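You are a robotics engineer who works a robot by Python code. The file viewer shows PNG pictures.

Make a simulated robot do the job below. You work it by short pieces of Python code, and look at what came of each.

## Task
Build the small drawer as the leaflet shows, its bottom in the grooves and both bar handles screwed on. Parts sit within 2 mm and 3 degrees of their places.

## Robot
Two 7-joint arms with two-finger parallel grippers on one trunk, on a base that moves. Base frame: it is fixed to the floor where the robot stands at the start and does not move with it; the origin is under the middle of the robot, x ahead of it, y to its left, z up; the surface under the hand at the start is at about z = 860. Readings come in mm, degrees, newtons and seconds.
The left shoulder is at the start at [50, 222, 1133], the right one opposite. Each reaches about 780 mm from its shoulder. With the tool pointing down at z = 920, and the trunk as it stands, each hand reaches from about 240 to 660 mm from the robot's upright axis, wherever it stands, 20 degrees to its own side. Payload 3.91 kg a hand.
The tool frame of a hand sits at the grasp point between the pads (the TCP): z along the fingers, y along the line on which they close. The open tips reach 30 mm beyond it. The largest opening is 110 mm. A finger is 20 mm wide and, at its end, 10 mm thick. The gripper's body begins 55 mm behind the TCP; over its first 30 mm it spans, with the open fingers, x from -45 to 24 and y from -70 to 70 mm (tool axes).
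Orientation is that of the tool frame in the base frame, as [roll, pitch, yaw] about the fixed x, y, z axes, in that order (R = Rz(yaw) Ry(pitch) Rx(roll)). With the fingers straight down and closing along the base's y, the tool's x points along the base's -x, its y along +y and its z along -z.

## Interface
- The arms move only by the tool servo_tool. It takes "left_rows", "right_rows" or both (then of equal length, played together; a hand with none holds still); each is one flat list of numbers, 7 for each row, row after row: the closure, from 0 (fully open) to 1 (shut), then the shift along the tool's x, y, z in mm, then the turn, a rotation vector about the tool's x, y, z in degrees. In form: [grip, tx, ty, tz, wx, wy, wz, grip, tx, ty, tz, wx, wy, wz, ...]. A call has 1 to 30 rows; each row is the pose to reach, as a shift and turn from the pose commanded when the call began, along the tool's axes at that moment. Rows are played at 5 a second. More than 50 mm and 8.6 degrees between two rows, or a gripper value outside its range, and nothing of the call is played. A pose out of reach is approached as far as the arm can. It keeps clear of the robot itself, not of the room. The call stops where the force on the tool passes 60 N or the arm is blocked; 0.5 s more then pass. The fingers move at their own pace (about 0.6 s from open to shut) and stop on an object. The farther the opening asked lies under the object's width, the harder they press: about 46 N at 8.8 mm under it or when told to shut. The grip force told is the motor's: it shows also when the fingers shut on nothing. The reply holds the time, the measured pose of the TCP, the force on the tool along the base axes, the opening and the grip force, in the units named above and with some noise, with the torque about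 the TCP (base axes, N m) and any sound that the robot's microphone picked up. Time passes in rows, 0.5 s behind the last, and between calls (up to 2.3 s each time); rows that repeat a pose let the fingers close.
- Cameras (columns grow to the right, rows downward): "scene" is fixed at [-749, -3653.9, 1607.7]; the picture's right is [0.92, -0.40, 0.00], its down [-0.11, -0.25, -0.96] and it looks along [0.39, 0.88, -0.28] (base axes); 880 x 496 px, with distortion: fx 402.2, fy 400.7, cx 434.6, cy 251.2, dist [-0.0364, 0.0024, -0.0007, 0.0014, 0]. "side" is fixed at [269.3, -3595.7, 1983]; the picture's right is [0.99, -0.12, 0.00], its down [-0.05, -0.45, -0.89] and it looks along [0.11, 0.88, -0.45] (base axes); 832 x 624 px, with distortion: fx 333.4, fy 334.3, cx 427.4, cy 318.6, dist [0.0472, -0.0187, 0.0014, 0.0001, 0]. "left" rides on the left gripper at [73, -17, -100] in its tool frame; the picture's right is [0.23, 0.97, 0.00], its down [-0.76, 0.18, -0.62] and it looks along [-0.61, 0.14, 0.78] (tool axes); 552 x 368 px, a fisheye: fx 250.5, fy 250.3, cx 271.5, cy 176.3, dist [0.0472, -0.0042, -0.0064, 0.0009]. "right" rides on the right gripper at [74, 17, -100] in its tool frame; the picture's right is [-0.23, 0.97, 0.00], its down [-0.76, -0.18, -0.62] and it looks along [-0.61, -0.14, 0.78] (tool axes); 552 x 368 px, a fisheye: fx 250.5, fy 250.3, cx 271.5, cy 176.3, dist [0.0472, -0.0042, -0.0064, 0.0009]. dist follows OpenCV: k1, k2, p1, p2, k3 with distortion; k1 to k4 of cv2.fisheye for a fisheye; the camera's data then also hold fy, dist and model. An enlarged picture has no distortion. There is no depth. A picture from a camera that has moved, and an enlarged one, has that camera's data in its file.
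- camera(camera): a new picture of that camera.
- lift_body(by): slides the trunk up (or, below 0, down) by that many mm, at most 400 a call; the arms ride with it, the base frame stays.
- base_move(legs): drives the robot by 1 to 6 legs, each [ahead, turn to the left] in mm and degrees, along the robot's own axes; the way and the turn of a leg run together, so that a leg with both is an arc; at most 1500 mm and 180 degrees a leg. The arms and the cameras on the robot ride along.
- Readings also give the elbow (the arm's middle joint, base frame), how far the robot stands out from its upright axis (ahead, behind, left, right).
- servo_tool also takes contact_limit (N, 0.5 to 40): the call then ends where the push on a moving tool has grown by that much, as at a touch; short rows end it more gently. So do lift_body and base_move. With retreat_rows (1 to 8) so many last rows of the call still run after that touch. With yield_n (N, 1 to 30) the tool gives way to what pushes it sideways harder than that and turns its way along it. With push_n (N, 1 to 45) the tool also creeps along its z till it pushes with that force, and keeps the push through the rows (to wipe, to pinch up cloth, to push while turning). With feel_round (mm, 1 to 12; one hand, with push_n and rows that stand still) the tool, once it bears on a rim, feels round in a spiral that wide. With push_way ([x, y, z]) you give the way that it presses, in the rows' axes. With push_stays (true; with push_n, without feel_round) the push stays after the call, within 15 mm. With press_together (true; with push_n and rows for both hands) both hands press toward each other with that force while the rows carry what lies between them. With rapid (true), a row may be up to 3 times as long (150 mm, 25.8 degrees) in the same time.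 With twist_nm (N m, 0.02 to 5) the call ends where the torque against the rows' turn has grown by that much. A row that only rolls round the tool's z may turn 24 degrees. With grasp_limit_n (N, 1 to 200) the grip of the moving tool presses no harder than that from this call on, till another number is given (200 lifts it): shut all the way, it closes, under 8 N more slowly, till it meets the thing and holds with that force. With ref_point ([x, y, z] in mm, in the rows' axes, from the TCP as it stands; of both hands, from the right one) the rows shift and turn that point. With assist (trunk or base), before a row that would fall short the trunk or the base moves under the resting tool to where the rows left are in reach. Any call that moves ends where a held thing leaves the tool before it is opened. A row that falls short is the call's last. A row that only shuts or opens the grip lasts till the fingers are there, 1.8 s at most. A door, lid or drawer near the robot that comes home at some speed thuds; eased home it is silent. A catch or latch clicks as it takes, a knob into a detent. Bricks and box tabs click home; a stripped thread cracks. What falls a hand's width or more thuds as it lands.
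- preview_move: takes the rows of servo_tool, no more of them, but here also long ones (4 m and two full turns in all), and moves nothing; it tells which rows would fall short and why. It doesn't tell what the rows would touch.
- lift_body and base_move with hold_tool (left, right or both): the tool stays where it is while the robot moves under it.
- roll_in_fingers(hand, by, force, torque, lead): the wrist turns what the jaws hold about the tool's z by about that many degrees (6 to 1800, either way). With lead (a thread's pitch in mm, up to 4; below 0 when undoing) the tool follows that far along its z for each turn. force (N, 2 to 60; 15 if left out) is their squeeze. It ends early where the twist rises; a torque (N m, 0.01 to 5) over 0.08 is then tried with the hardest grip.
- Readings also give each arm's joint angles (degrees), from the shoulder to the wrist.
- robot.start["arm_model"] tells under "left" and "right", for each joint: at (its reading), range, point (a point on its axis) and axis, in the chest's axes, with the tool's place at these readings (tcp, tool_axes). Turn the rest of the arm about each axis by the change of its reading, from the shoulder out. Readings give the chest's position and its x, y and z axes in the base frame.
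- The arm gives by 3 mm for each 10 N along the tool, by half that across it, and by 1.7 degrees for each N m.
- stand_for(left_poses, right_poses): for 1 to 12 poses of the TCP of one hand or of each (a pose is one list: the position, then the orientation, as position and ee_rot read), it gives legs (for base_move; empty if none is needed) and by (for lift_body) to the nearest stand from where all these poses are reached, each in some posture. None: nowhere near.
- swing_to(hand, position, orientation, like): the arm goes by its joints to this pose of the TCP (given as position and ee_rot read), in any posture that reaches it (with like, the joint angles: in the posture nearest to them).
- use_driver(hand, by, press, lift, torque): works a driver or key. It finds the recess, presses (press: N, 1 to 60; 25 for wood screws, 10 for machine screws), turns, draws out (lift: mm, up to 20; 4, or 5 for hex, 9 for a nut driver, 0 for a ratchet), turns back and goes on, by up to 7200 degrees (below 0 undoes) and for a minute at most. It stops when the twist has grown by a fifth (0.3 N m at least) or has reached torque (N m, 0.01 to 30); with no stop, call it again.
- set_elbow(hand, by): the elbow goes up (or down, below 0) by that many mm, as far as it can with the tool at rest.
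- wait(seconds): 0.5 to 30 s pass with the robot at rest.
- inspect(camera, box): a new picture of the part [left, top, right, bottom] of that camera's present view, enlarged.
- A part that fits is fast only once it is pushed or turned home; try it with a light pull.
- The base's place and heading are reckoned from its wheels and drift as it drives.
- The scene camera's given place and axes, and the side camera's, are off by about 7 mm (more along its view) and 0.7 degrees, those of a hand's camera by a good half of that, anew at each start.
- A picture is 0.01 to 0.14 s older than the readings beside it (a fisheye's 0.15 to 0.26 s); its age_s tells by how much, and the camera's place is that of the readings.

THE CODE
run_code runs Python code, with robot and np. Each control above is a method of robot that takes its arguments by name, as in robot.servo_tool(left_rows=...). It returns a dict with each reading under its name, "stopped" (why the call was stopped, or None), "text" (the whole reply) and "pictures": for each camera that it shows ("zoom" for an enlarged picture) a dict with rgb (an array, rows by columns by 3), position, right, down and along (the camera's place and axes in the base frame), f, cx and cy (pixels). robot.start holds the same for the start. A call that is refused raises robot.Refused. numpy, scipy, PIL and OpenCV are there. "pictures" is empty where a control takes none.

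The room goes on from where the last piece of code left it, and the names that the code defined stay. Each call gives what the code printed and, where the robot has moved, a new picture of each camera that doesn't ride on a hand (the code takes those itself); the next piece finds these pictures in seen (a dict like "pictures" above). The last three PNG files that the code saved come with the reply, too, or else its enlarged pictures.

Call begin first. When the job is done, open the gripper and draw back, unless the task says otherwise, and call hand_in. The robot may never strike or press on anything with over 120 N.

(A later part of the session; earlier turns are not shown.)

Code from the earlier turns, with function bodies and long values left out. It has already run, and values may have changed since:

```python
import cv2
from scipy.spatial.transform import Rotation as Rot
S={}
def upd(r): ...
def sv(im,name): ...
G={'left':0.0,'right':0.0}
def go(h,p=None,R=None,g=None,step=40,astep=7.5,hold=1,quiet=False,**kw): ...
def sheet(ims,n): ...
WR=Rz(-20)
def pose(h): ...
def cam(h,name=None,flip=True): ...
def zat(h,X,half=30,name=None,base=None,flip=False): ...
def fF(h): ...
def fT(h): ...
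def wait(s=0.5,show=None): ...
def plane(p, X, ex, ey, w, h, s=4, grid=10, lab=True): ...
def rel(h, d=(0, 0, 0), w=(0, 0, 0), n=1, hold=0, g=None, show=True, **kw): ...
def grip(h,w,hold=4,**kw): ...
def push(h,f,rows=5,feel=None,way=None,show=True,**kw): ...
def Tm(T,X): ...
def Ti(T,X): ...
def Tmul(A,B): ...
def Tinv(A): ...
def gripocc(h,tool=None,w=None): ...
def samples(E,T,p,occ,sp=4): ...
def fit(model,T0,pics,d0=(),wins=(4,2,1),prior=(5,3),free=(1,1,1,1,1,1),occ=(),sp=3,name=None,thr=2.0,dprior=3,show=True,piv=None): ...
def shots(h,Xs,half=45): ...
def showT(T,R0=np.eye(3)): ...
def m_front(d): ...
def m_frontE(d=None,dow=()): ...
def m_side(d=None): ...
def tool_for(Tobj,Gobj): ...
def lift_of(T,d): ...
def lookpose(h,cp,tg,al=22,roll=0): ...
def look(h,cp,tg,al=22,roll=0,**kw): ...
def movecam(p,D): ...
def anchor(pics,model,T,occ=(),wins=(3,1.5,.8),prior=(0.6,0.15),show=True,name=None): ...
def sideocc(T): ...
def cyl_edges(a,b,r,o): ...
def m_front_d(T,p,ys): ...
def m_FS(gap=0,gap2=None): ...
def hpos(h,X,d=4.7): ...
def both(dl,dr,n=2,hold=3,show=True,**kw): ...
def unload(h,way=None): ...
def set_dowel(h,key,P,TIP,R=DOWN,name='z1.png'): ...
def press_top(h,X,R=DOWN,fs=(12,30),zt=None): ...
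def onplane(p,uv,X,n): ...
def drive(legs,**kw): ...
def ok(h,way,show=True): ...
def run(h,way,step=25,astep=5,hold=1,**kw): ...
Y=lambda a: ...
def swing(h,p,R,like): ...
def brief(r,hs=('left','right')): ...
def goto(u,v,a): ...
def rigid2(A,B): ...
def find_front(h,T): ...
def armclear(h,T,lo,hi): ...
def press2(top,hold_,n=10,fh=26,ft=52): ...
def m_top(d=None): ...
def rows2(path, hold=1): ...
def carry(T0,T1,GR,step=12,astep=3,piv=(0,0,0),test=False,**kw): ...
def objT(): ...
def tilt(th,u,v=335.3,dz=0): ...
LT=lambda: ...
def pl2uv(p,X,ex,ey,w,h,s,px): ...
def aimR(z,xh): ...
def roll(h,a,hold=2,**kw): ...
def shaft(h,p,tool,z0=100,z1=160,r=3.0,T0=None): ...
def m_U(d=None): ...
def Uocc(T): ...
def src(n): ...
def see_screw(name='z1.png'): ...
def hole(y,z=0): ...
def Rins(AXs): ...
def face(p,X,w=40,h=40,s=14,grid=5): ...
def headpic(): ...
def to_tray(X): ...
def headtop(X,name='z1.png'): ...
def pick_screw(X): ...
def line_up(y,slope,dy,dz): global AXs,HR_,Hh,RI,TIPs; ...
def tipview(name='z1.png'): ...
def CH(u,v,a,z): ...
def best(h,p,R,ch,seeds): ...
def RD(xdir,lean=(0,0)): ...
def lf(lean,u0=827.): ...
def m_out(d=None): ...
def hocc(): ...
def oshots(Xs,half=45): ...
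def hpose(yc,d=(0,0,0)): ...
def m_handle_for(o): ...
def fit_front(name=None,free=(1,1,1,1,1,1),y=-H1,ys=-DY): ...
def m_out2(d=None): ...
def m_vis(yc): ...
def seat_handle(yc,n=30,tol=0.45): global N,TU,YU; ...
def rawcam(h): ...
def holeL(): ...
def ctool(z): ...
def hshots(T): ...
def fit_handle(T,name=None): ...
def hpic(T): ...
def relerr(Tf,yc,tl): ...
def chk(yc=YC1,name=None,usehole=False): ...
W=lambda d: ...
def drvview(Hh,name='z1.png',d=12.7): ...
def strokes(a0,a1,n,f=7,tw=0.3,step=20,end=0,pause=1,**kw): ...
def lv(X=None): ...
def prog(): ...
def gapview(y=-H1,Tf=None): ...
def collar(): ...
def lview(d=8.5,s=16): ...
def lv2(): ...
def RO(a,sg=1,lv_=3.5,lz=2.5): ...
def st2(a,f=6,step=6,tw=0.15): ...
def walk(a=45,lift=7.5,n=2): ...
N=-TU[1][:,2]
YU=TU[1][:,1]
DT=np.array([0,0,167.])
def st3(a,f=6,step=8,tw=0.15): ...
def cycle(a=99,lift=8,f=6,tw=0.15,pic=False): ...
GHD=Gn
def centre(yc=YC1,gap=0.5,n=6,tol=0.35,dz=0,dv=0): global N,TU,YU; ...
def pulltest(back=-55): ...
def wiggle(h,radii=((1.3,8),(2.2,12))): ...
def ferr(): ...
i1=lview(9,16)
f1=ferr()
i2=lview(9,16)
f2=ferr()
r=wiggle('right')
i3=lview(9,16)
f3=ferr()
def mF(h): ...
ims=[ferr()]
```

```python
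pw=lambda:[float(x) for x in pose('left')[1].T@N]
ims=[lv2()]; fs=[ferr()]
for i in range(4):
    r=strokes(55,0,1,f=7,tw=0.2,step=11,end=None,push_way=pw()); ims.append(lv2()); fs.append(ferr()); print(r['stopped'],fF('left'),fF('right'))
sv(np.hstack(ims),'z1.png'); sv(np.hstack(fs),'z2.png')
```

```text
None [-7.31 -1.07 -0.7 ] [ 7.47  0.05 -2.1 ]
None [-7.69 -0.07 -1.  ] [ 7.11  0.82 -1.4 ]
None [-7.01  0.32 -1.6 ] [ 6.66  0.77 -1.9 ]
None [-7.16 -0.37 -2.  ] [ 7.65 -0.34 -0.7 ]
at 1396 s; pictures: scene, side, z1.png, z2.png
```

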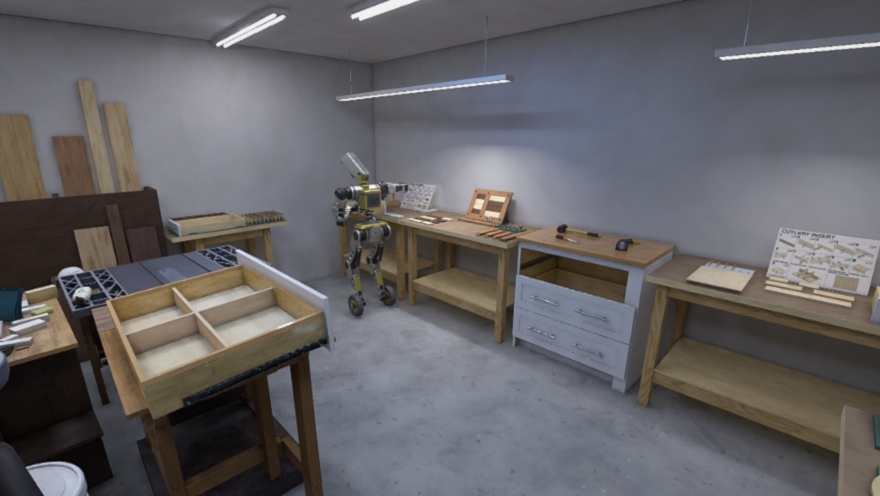

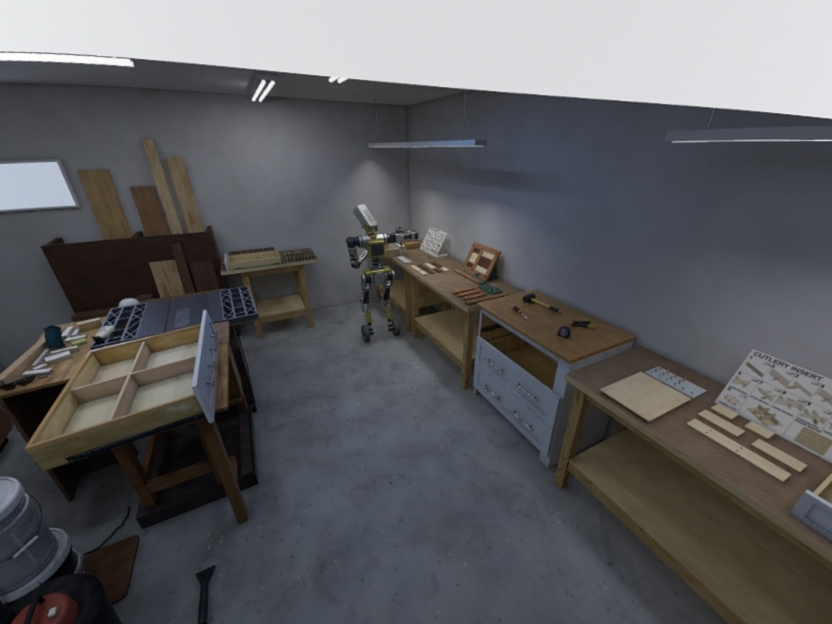

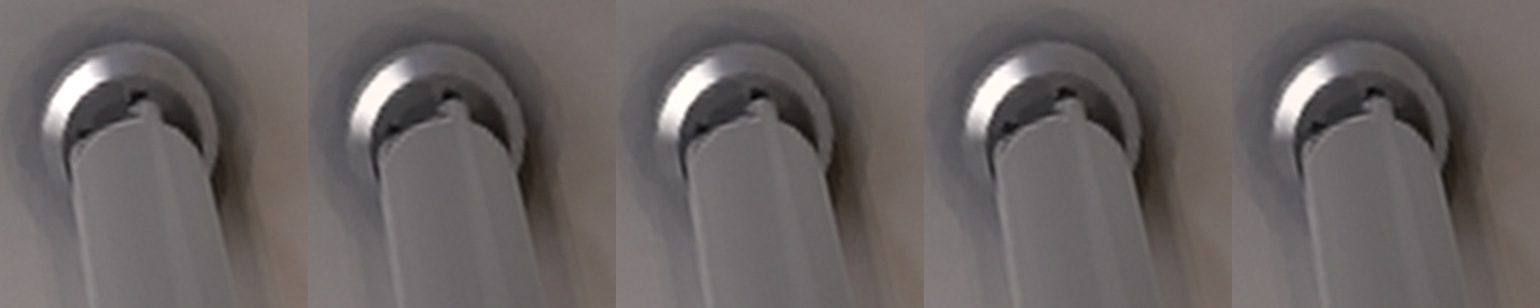

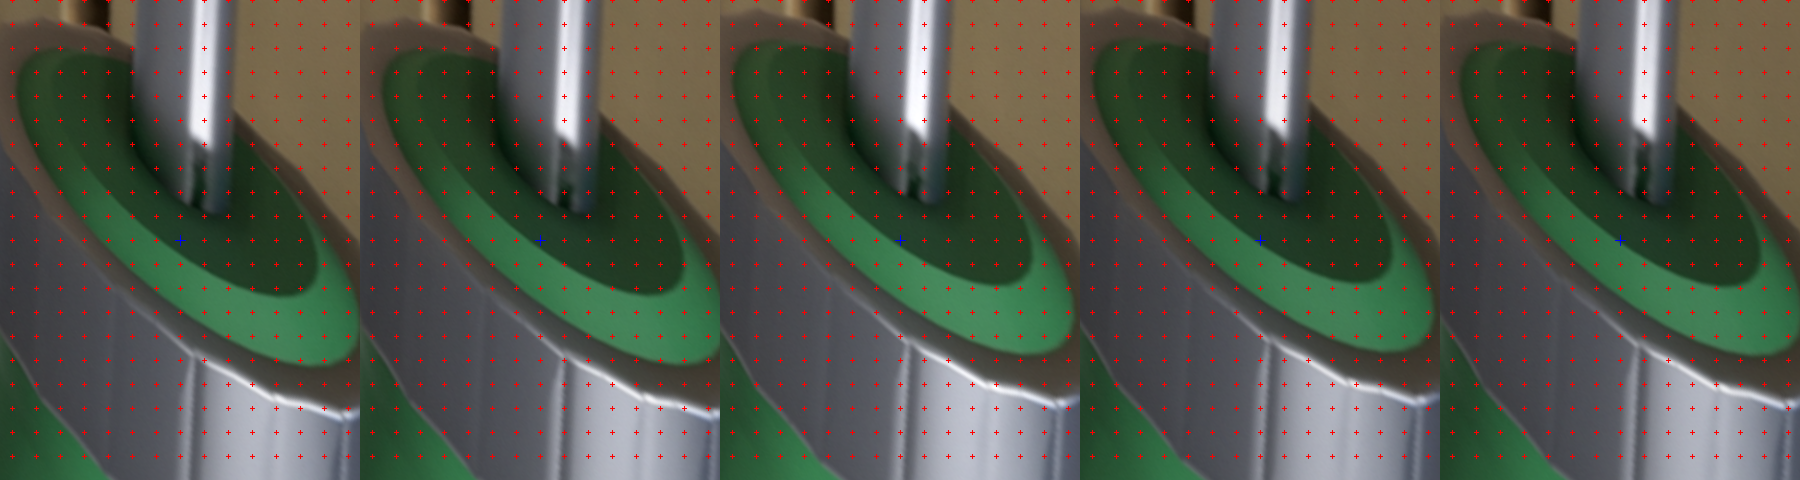

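```python
r=st2(57,f=7,step=8)
pulltest(-57)
```

```text
t=1398 stop=None | l p=[310.6 216.1 933.1] z=[ 0.997 -0.066 -0.039] x=[-0.08 -0.79 -0.61] F=[-7.9 -0.2 -0.2] T=[ 0.    0.   -0.15] w=26.4 g=46
   right [ 7.26 -0.51 -2.4 ] [ 0.06 -0.25  0.37]
at 1402 s; pictures: scene, side, z1.png
```

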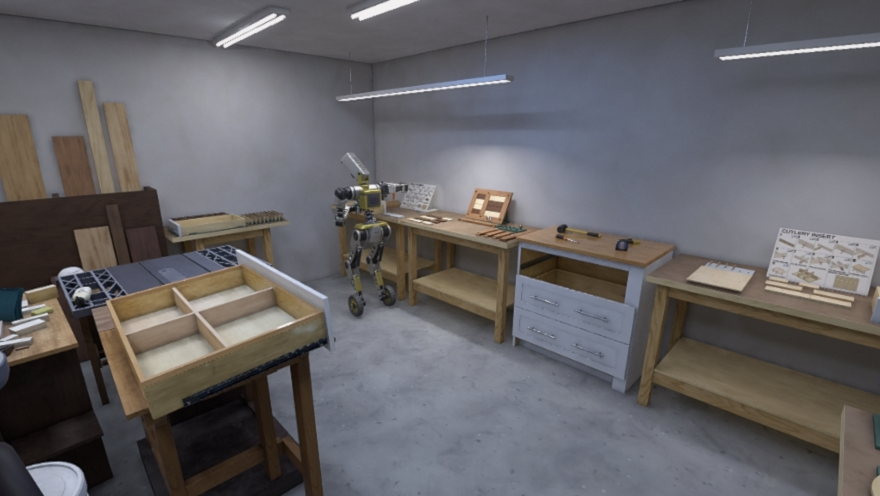

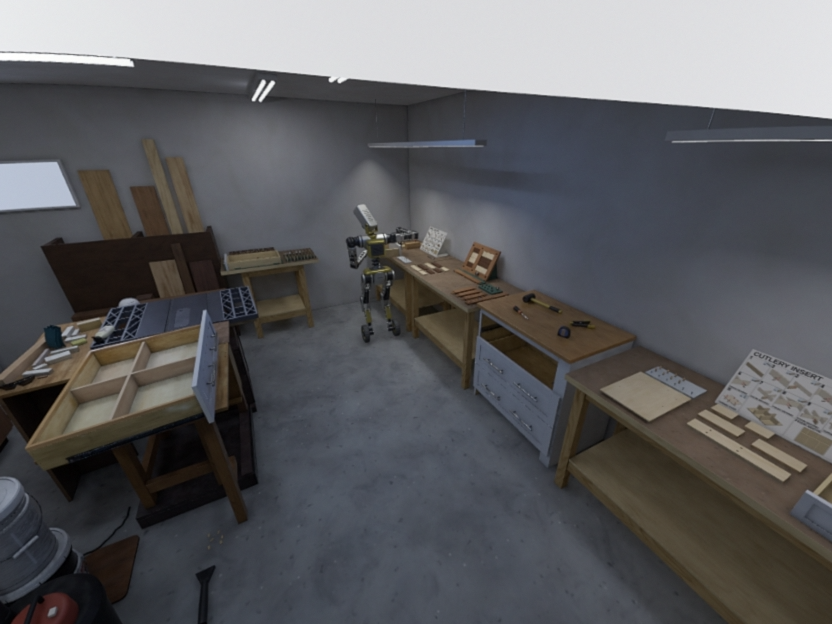

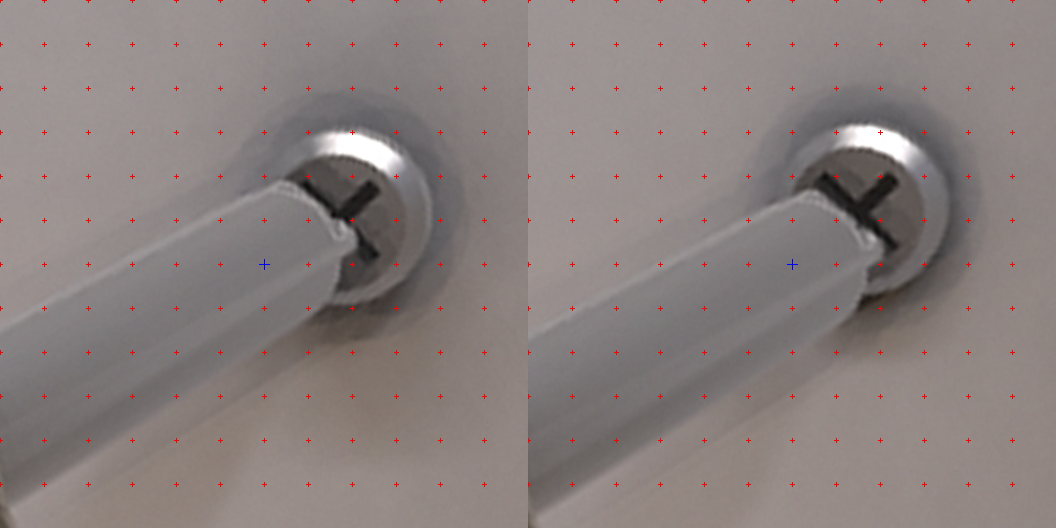

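```python
rel('left',-N*95,n=4,hold=2,show=False)
rel('right',-N*3.5,n=2,hold=2,show=False)
Gn=fit_handle(Tmul(ctool(cam('right')),GHD)); print(Gn[0]-GHD[0],np.degrees(Rot.from_matrix(Gn[1]@GHD[1].T).as_rotvec())); GHD=Gn
o,w,Tf=chk(); TU=Tf; N=-TU[1][:,2]; YU=TU[1][:,1]
Hs=Tm(Tmul(ctool(cam('right')),GHD),(0,-48,26.5)); Hh=Hs+N*8.5
R=RO(-40,1,8,3); DL=np.array([0,0.3,0.3])
run('left',[(Hs+DL-N*40-R@DT,R)],hold=2)
go('left',Hs+DL-R@(DT+[0,0,4]),R,step=3,hold=2,contact_limit=2.5)
sv(lview(8.5,22),'z1.png')
```

```text
fit n=180 med=0.05 in0.4=100% dx [ 0.08 -0.05  0.69] dw [0.08 0.76 0.01] dims []
[-0.05  0.11 -0.69] [0.76 0.08 0.  ]
near (gap,v,z) [ 1.52  0.01 -0.15] far [ 1.91  0.01 -0.1 ] turn [-0.03  0.97  0.23]
t=1406 stop=None | l p=[268.6 231.7 931.7] z=[ 0.99  -0.134 -0.053] x=[-0.07 -0.76  0.65] F=[ 0.3 -0.4 -0.6] T=[-0.04  0.01 -0.03] w=26.4 g=46
[23.6, -1.7, -38.8, 88.8, 88.6, -58.4, 64.1]
t=1408 stop=None | l p=[303.7 225.6 931.3] z=[ 0.99  -0.133 -0.052] x=[-0.07 -0.76  0.65] F=[ 0.1 -0.6 -1.1] T=[0.02 0.06 0.01] w=26.4 g=46
at 1408 s; pictures: scene, side, z1.png
```

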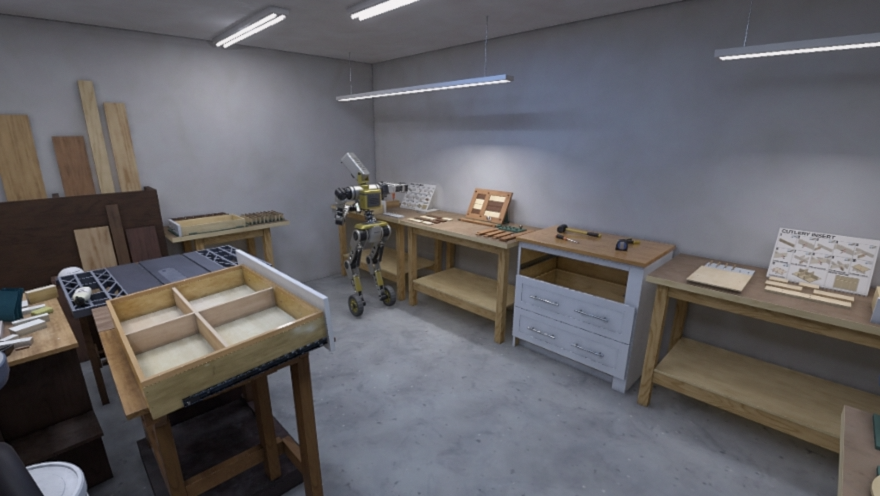

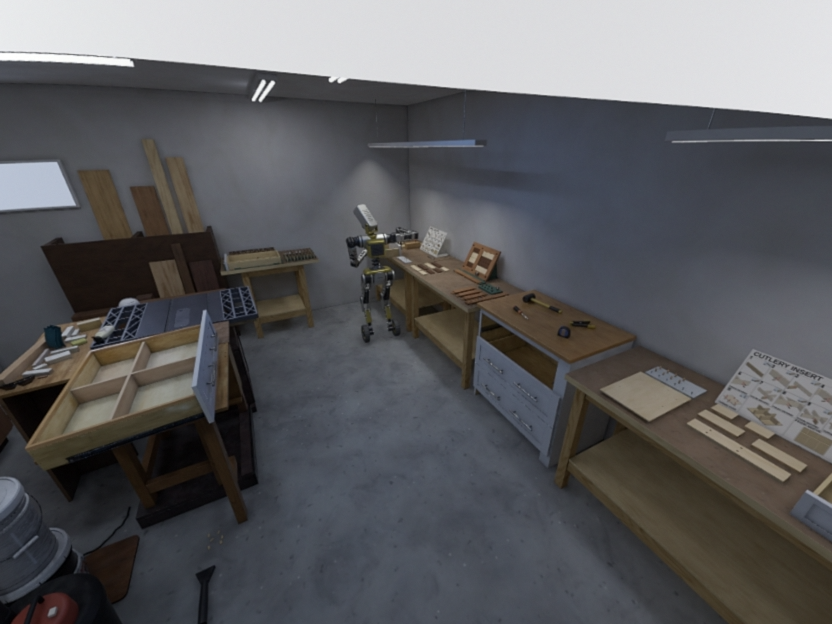

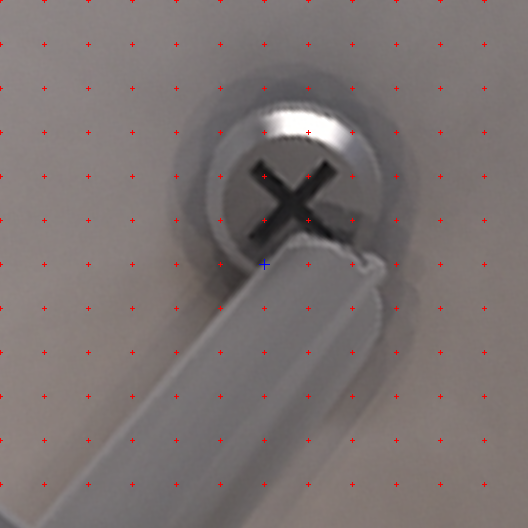

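```python
DT=np.array([2.8,-1.1,167.])
rel('left',W((0,3.7,1.8)),hold=3,show=False); i0=lview(8.5,14)
push('left',4.5,rows=12); r=st3(98,f=5,step=10)
def cycle(a=99,lift=8,f=5,tw=0.15,pic=False,verb=True):
    k=int(np.ceil(a/23)); rows=[1.,0,0,-lift,0,0,0]*3
    for i in list(range(1,k+1))+[k]: rows+=[1.,0,0,-lift,0,0,-a*i/k]
    for z in (-lift/2,-1,-1): rows+=[1.,0,0,z,0,0,-a]
    r=upd(robot.servo_tool(left_rows=[float(x) for x in rows]))
    if r['stopped']: brief(r); return r,None
    im=lview(6,14) if pic else None; F0=fF('left')
    k=int(np.ceil(a/14)); rows=[1.,0,0,0,0,0,0]
    for i in list(range(1,k+1))+[k]: rows+=[1.,0,0,0,0,0,a*i/k]
    r=upd(robot.servo_tool(left_rows=[float(x) for x in rows],push_n=f,twist_nm=tw))
    if verb or r['stopped']: print('F0 %.1f | u %.1f d %.1f'%(F0[0],pose('left')[0]@N,(pose('right')[0]-pose('left')[0])@N),'FL',fF('left'),'TL',fT('left'),'FR',fF('right'),'j7',S['left_joint angles'][6],r['stopped'] or '')
    return r,im
ims=[i0]; fs=[ferr()]
for i in range(7):
    r,im=cycle(pic=True); ims.append(im)
    if i%2==0: fs.append(ferr())
    if r['stopped']: break
sv(sheet(ims,4),'z1.png'); sv(np.hstack(fs),'z2.png')
```

```text
t=1412 stop=None | l p=[310.4 228.5 932.1] z=[ 0.989 -0.137 -0.053] x=[-0.07 -0.75  0.65] F=[-4.9 -0.6 -1.3] T=[-0.03  0.06 -0.17] w=26.4 g=46
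t=1414 stop=None | l p=[309.7 228.4 933.3] z=[ 0.989 -0.143 -0.037] x=[-0.11 -0.53 -0.84] F=[-5.4 -1.2  0.4] T=[-0.02 -0.12 -0.21] w=26.4 g=46
   right [ 5.1   0.27 -1.1 ] [ 0.09 -0.18  0.18]
F0 -4.0 | u 311.8 d 217.4 FL [-4.24  0.05  0.2 ] TL [-0.01 -0.14 -0.14] FR [ 4.66 -0.63 -2.5 ] j7 -36.0 
F0 -5.6 | u 310.5 d 220.9 FL [-4.91 -0.34  0.6 ] TL [-0.05 -0.2  -0.26] FR [ 5.7   0.16 -1.9 ] j7 -36.1 
F0 -4.0 | u 309.8 d 220.5 FL [-4.74 -1.04  1.7 ] TL [-0.08 -0.2  -0.16] FR [ 5.69  1.02 -2.6 ] j7 -35.7 
F0 -4.0 | u 310.5 d 220.1 FL [-4.91 -0.34  0.7 ] TL [-0.04 -0.24 -0.2 ] FR [ 4.42  0.73 -2.4 ] j7 -35.8 
F0 -2.8 | u 314.0 d 217.3 FL [-4.64 -0.76  1.2 ] TL [-0.07 -0.25 -0.17] FR [ 4.68 -1.17 -1.4 ] j7 -36.6 
F0 -2.1 | u 312.0 d 219.4 FL [-5.07 -0.18  1.1 ] TL [-0.08 -0.21 -0.12] FR [ 5.3  -0.65 -1.1 ] j7 -36.2 
F0 -3.7 | u 310.7 d 220.5 FL [-4.69  0.86  0.8 ] TL [-0.05 -0.15 -0.12] FR [ 4.75  0.19 -0.8 ] j7 -35.8
at 1448 s; pictures: scene, side, z1.png, z2.png
```

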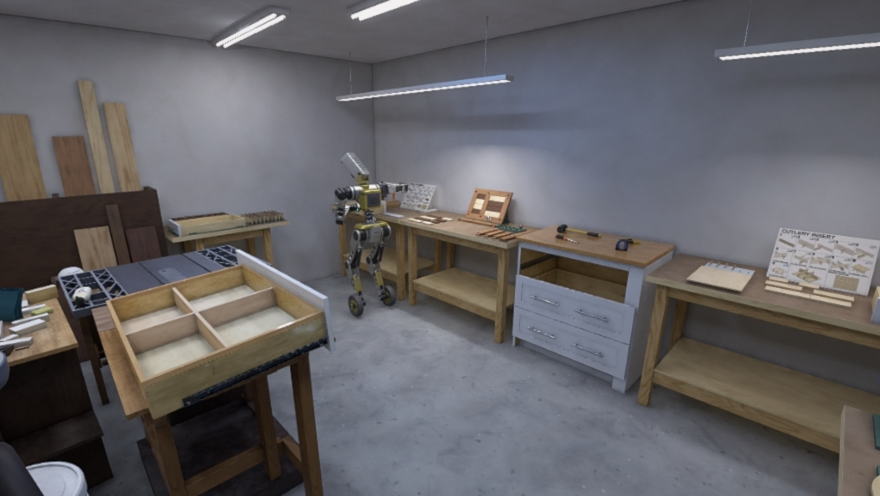

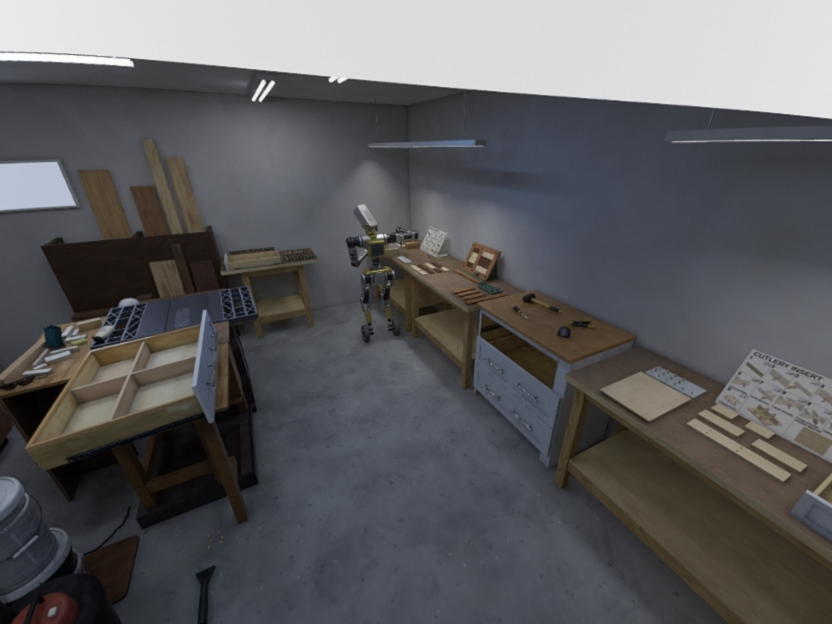

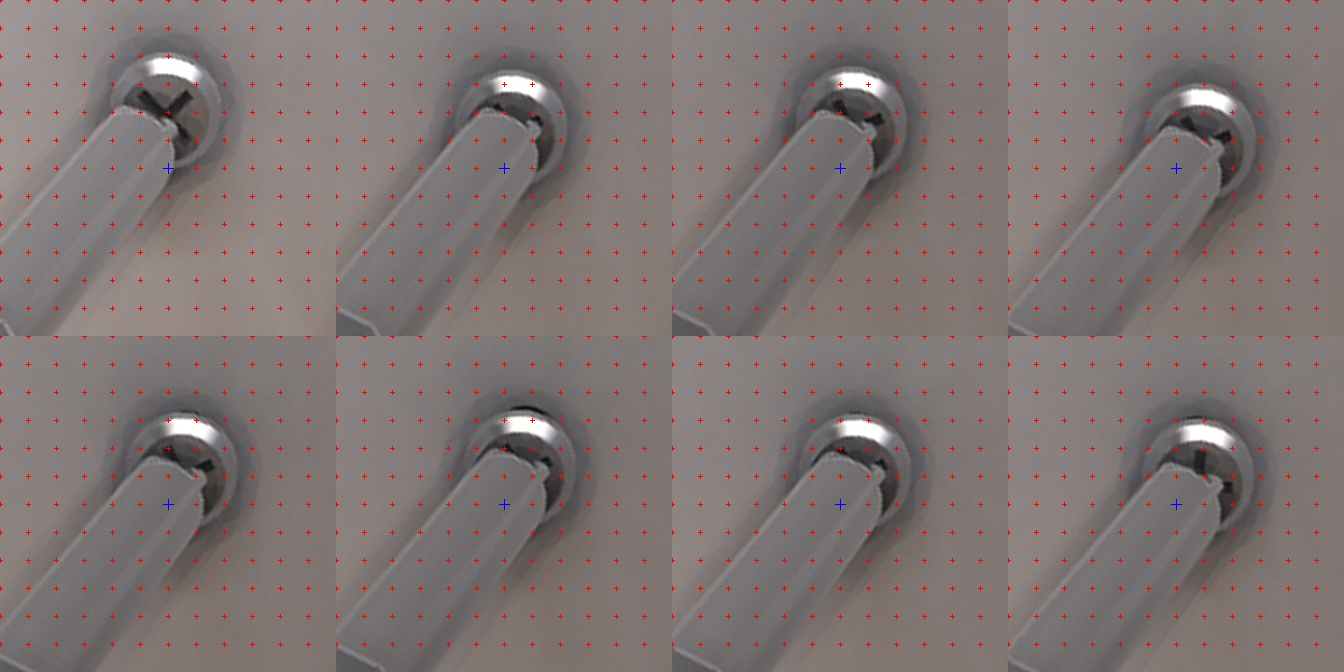

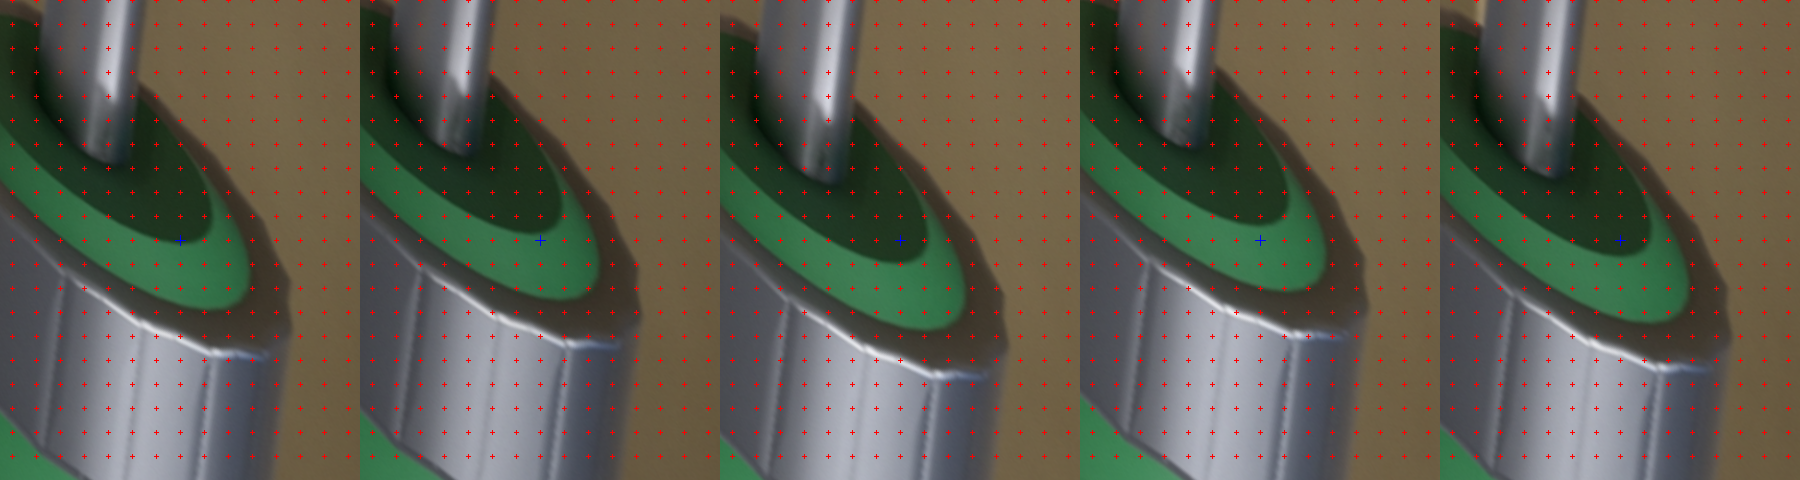

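```python
RP_=[1.6,0.,0.]
def ferru():
    im=ferr().astype(int); g=(im[...,1]>im[...,0]+18)&(im[...,1]>70); n,lab,st,ce=cv2.connectedComponentsWithStats(g.astype(np.uint8))
    c=[i for i in range(1,n) if st[i,4]>800 and st[i,1]+st[i,3]<478]
    if not c: return None
    i=max(c,key=lambda i:st[i,4]); return round((st[i,1]+st[i,3])/12,2),round((st[i,0]+st[i,2])/12,2)
def cycle(a=99,lift=7.5,f=5,tw=0.15,pic=False,verb=True):
    k=int(np.ceil(a/8.5)); rows=[1.,0,0,-lift,0,0,0]*3
    for i in list(range(1,k+1)): rows+=[1.,0,0,-lift,0,0,-a*i/k]
    for z in (-lift,-lift/2,-1,-1): rows+=[1.,0,0,z,0,0,-a]
    r=upd(robot.servo_tool(left_rows=[float(x) for x in rows],ref_point=RP_))
    if r['stopped']: brief(r); return r,None
    im=lview(6,14) if pic else None; F0=fF('left'); rows=[1.,0,0,0,0,0,0]
    for i in list(range(1,k+1))+[k]: rows+=[1.,0,0,0,0,0,a*i/k]
    r=upd(robot.servo_tool(left_rows=[float(x) for x in rows],push_n=f,twist_nm=tw,ref_point=RP_))
    if verb or r['stopped']: print('F0',F0,'| d %.1f'%((pose('right')[0]-pose('left')[0])@N),'FL',fF('left'),'Tx %.2f'%fT('left')[0],'FR',fF('right'),'j7',S['left_joint angles'][6],ferru(),r['stopped'] or '')
    return r,im
rel('left',W((0,-0.3,1.6)),hold=1,show=False)
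ims=[]
for i in range(8):
    r,im=cycle(pic=True); ims.append(im)
    if r['stopped']: break
sv(sheet(ims,4),'z1.png')
```

```text
F0 [-3.08  0.91 -0.7 ] | d 220.2 FL [-5.79 -0.13 -0.6 ] Tx 0.00 FR [ 4.72 -1.08 -0.7 ] j7 -35.6 (np.float64(27.58), np.float64(20.92)) 
F0 [-3.33  0.79 -2.  ] | d 220.3 FL [-5.89  0.76 -0.3 ] Tx -0.02 FR [ 5.13  0.37 -1.2 ] j7 -34.7 (np.float64(27.67), np.float64(21.17)) 
F0 [-3.12  0.5  -1.3 ] | d 219.2 FL [-5.34  0.24  0.8 ] Tx -0.00 FR [ 6.06 -0.61 -1.2 ] j7 -34.7 (np.float64(27.67), np.float64(21.33)) 
F0 [-4.82  0.8  -1.6 ] | d 218.5 FL [-5.36  0.78 -1.3 ] Tx 0.02 FR [ 4.58 -0.28 -1.1 ] j7 -34.6 (np.float64(27.42), np.float64(21.25)) 
F0 [-5.35 -0.08 -1.  ] | d 218.7 FL [-5.31  0.02 -0.9 ] Tx 0.05 FR [ 4.97  0.21 -1.1 ] j7 -34.7 (np.float64(28.0), np.float64(22.08)) 
F0 [-3.9   0.99 -1.8 ] | d 218.8 FL [-6.45  0.11 -0.6 ] Tx 0.01 FR [ 7.5   0.14 -1.8 ] j7 -34.9 (np.float64(27.08), np.float64(21.92)) 
F0 [-4.98 -0.53 -0.7 ] | d 219.7 FL [-5.05  0.45 -0.7 ] Tx -0.01 FR [ 5.9   0.41 -1.  ] j7 -33.9 (np.float64(26.08), np.float64(21.25)) 
F0 [-4.06 -0.33 -0.7 ] | d 219.5 FL [-4.72 -0.41 -0.4 ] Tx 0.02 FR [ 6.78  0.51 -1.9 ] j7 -34.3 (np.float64(26.08), np.float64(21.33))
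at 1505 s; pictures: scene, side, z1.png
```

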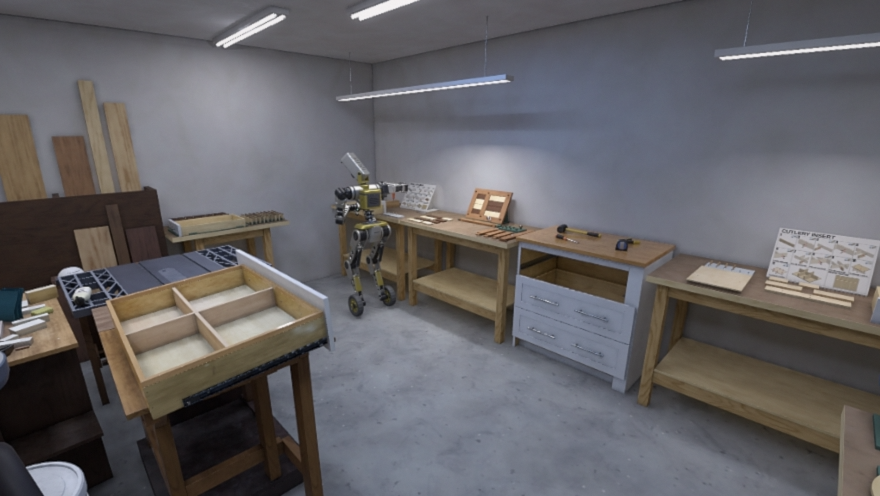

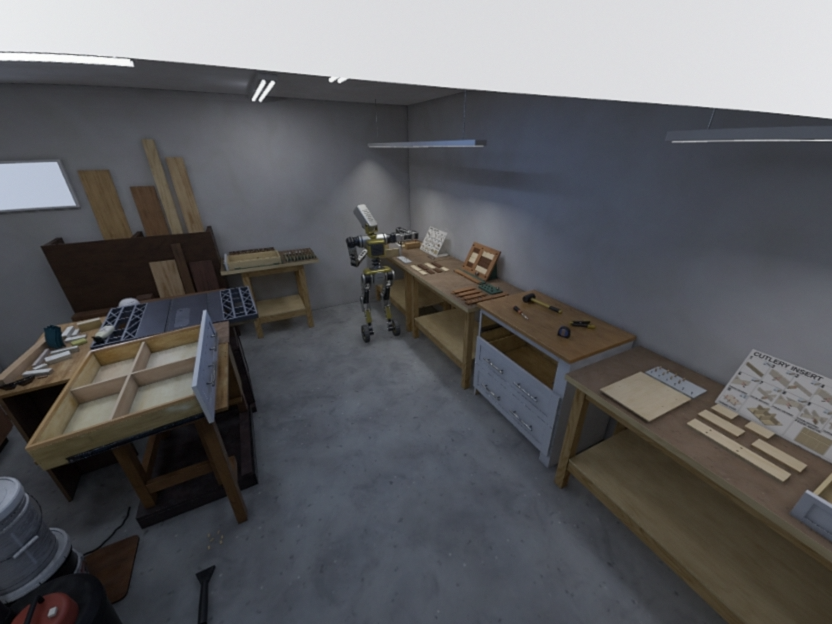

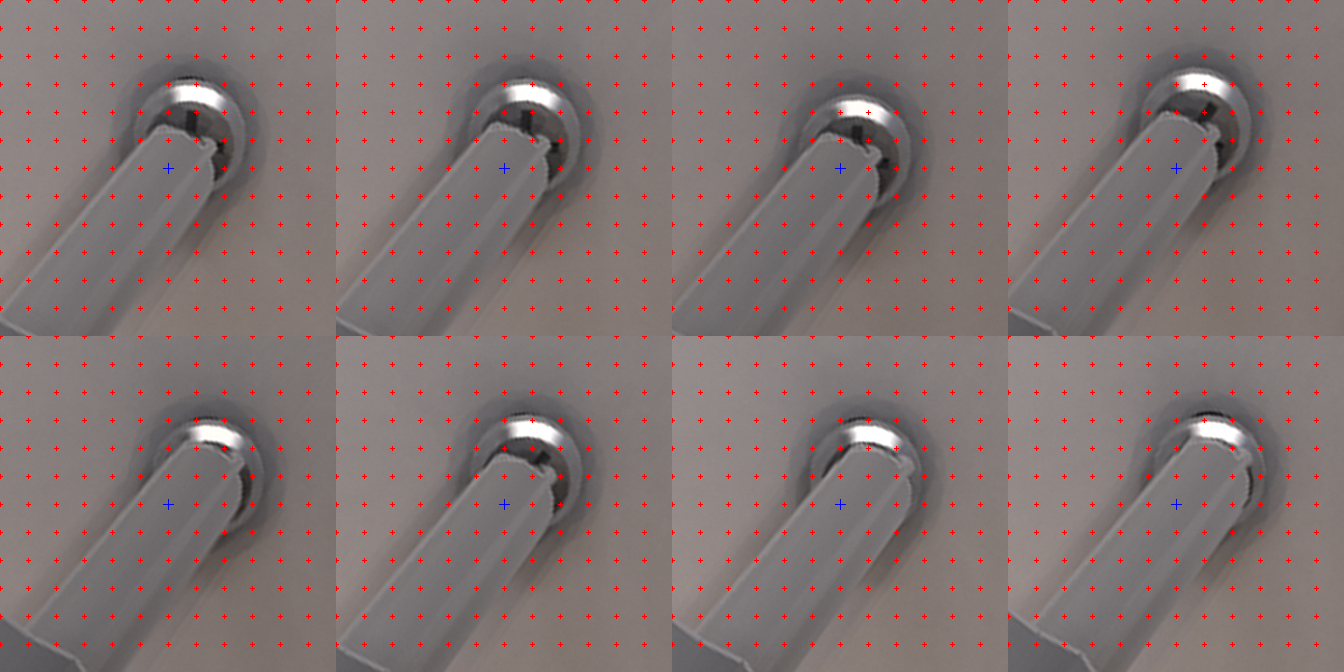

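```python
rel('left',-pose('left')[1][:,2]*20,n=3,hold=1,show=False); roll('left',-90); i1=lview(9,22)
rel('right',N*4,n=2,hold=3); i2=lview(9,22)
sv(np.hstack([i1,i2]),'z1.png')
rel('left',-N*90,n=4,hold=1,show=False)
Gn=fit_handle(Tmul(ctool(cam('right')),GHD)); print(Gn[0]-GHD[0],np.degrees(Rot.from_matrix(Gn[1]@GHD[1].T).as_rotvec())); GHD=Gn
o,w,Tf=chk(); TU=Tf; N=-TU[1][:,2]; YU=TU[1][:,1]; sv(gapview(),'z2.png')
```

```text
t=1509 stop=None | r p=[529.7 253.6 950.4] z=[ 0.033  0.005 -0.999] x=[-0.01  1.    0.01] F=[-2.4 -1.5 -2.3] T=[ 0.04  0.04 -0.06] w=10.8 g=46
fit n=177 med=0.04 in0.4=100% dx [-0.07 -0.25 -0.49] dw [ 0.12 -0.02 -0.02] dims []
[-0.25 -0.08  0.49] [-0.03  0.12  0.02]
near (gap,v,z) [ 4.75 -0.79 -0.32] far [ 5.   -0.78 -0.47] turn [0.09 0.97 0.15]
at 1510 s; pictures: scene, side, z1.png, z2.png
```

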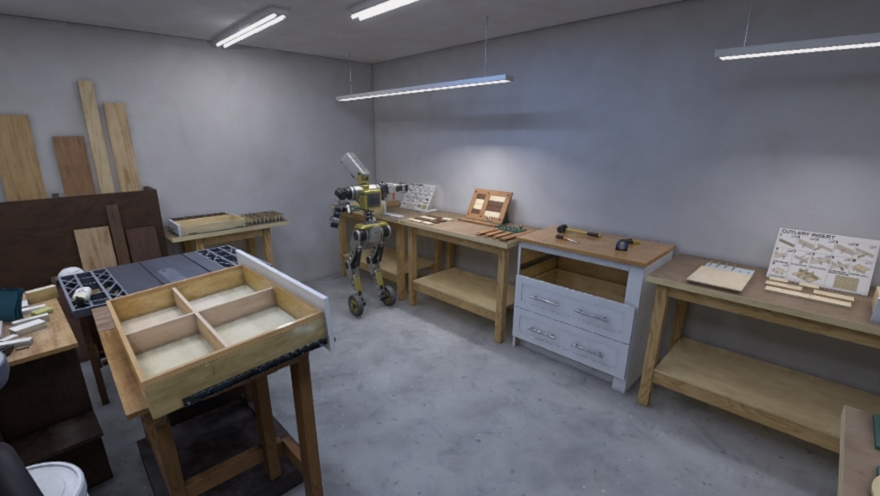

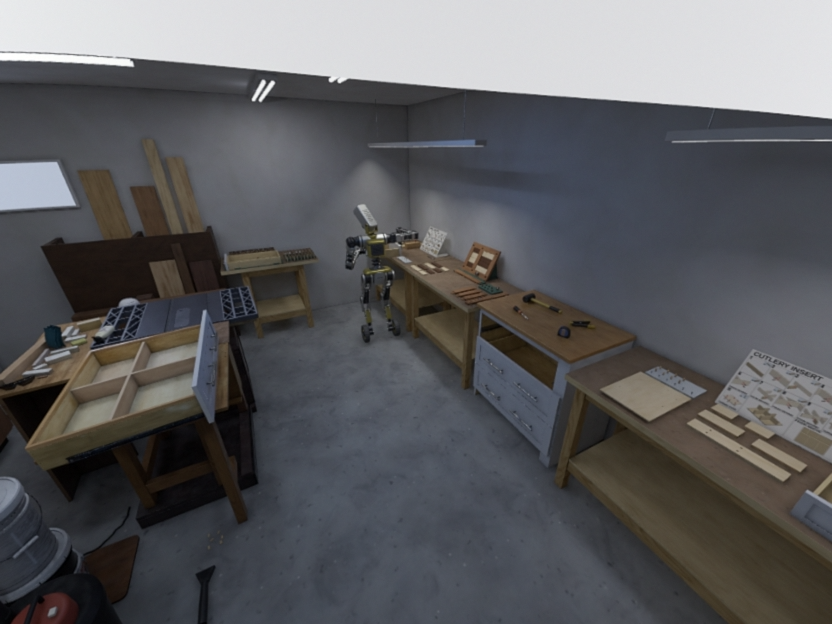

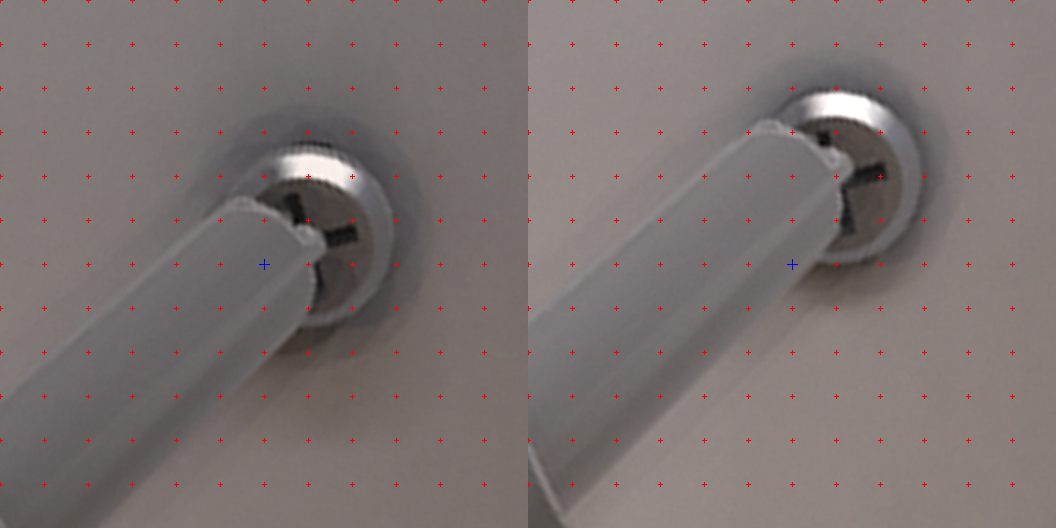

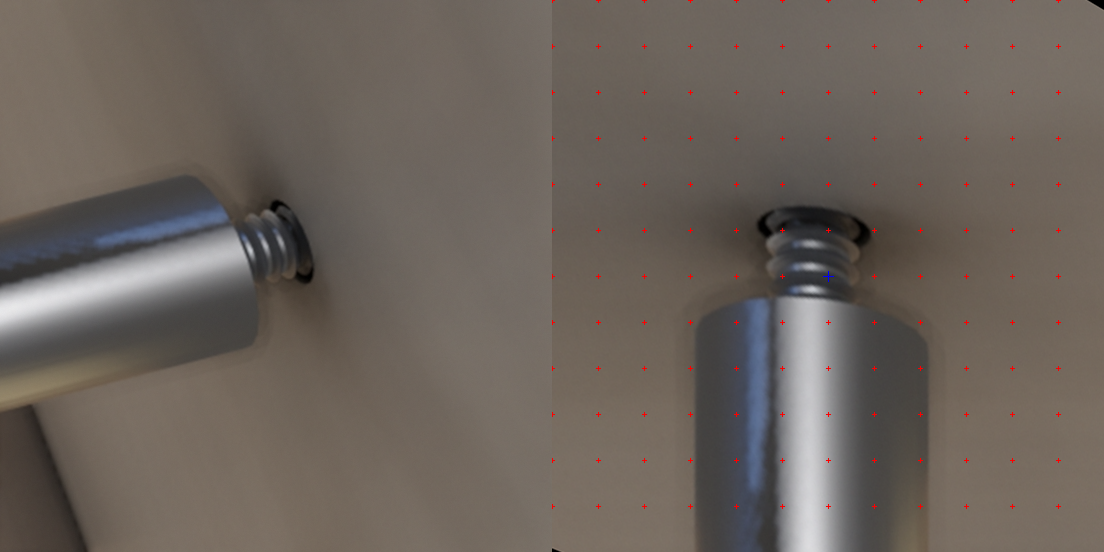

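```python
rel('right',-N*1.2,hold=2,show=False)
grip('right',19)
T=Tmul(ctool(cam('right')),GHD); sv(hpic(T),'z1.png'); o,w,Tf=chk(); sv(gapview(Tf=Tf),'z2.png'); cam('right','z3.png')
```

```text
t=1512 stop=None | r p=[529.1 253.3 951. ] z=[ 0.033  0.005 -0.999] x=[-0.01  1.    0.01] F=[ 0.8  0.1 -0.2] T=[ 0.01  0.01 -0.01] w=18.9 g=0
near (gap,v,z) [ 3.46 -0.62 -0.57] far [ 3.84 -0.62 -0.48] turn [-0.06  0.98  0.22]
at 1512 s; pictures: scene, side, z1.png, z2.png, z3.png
```

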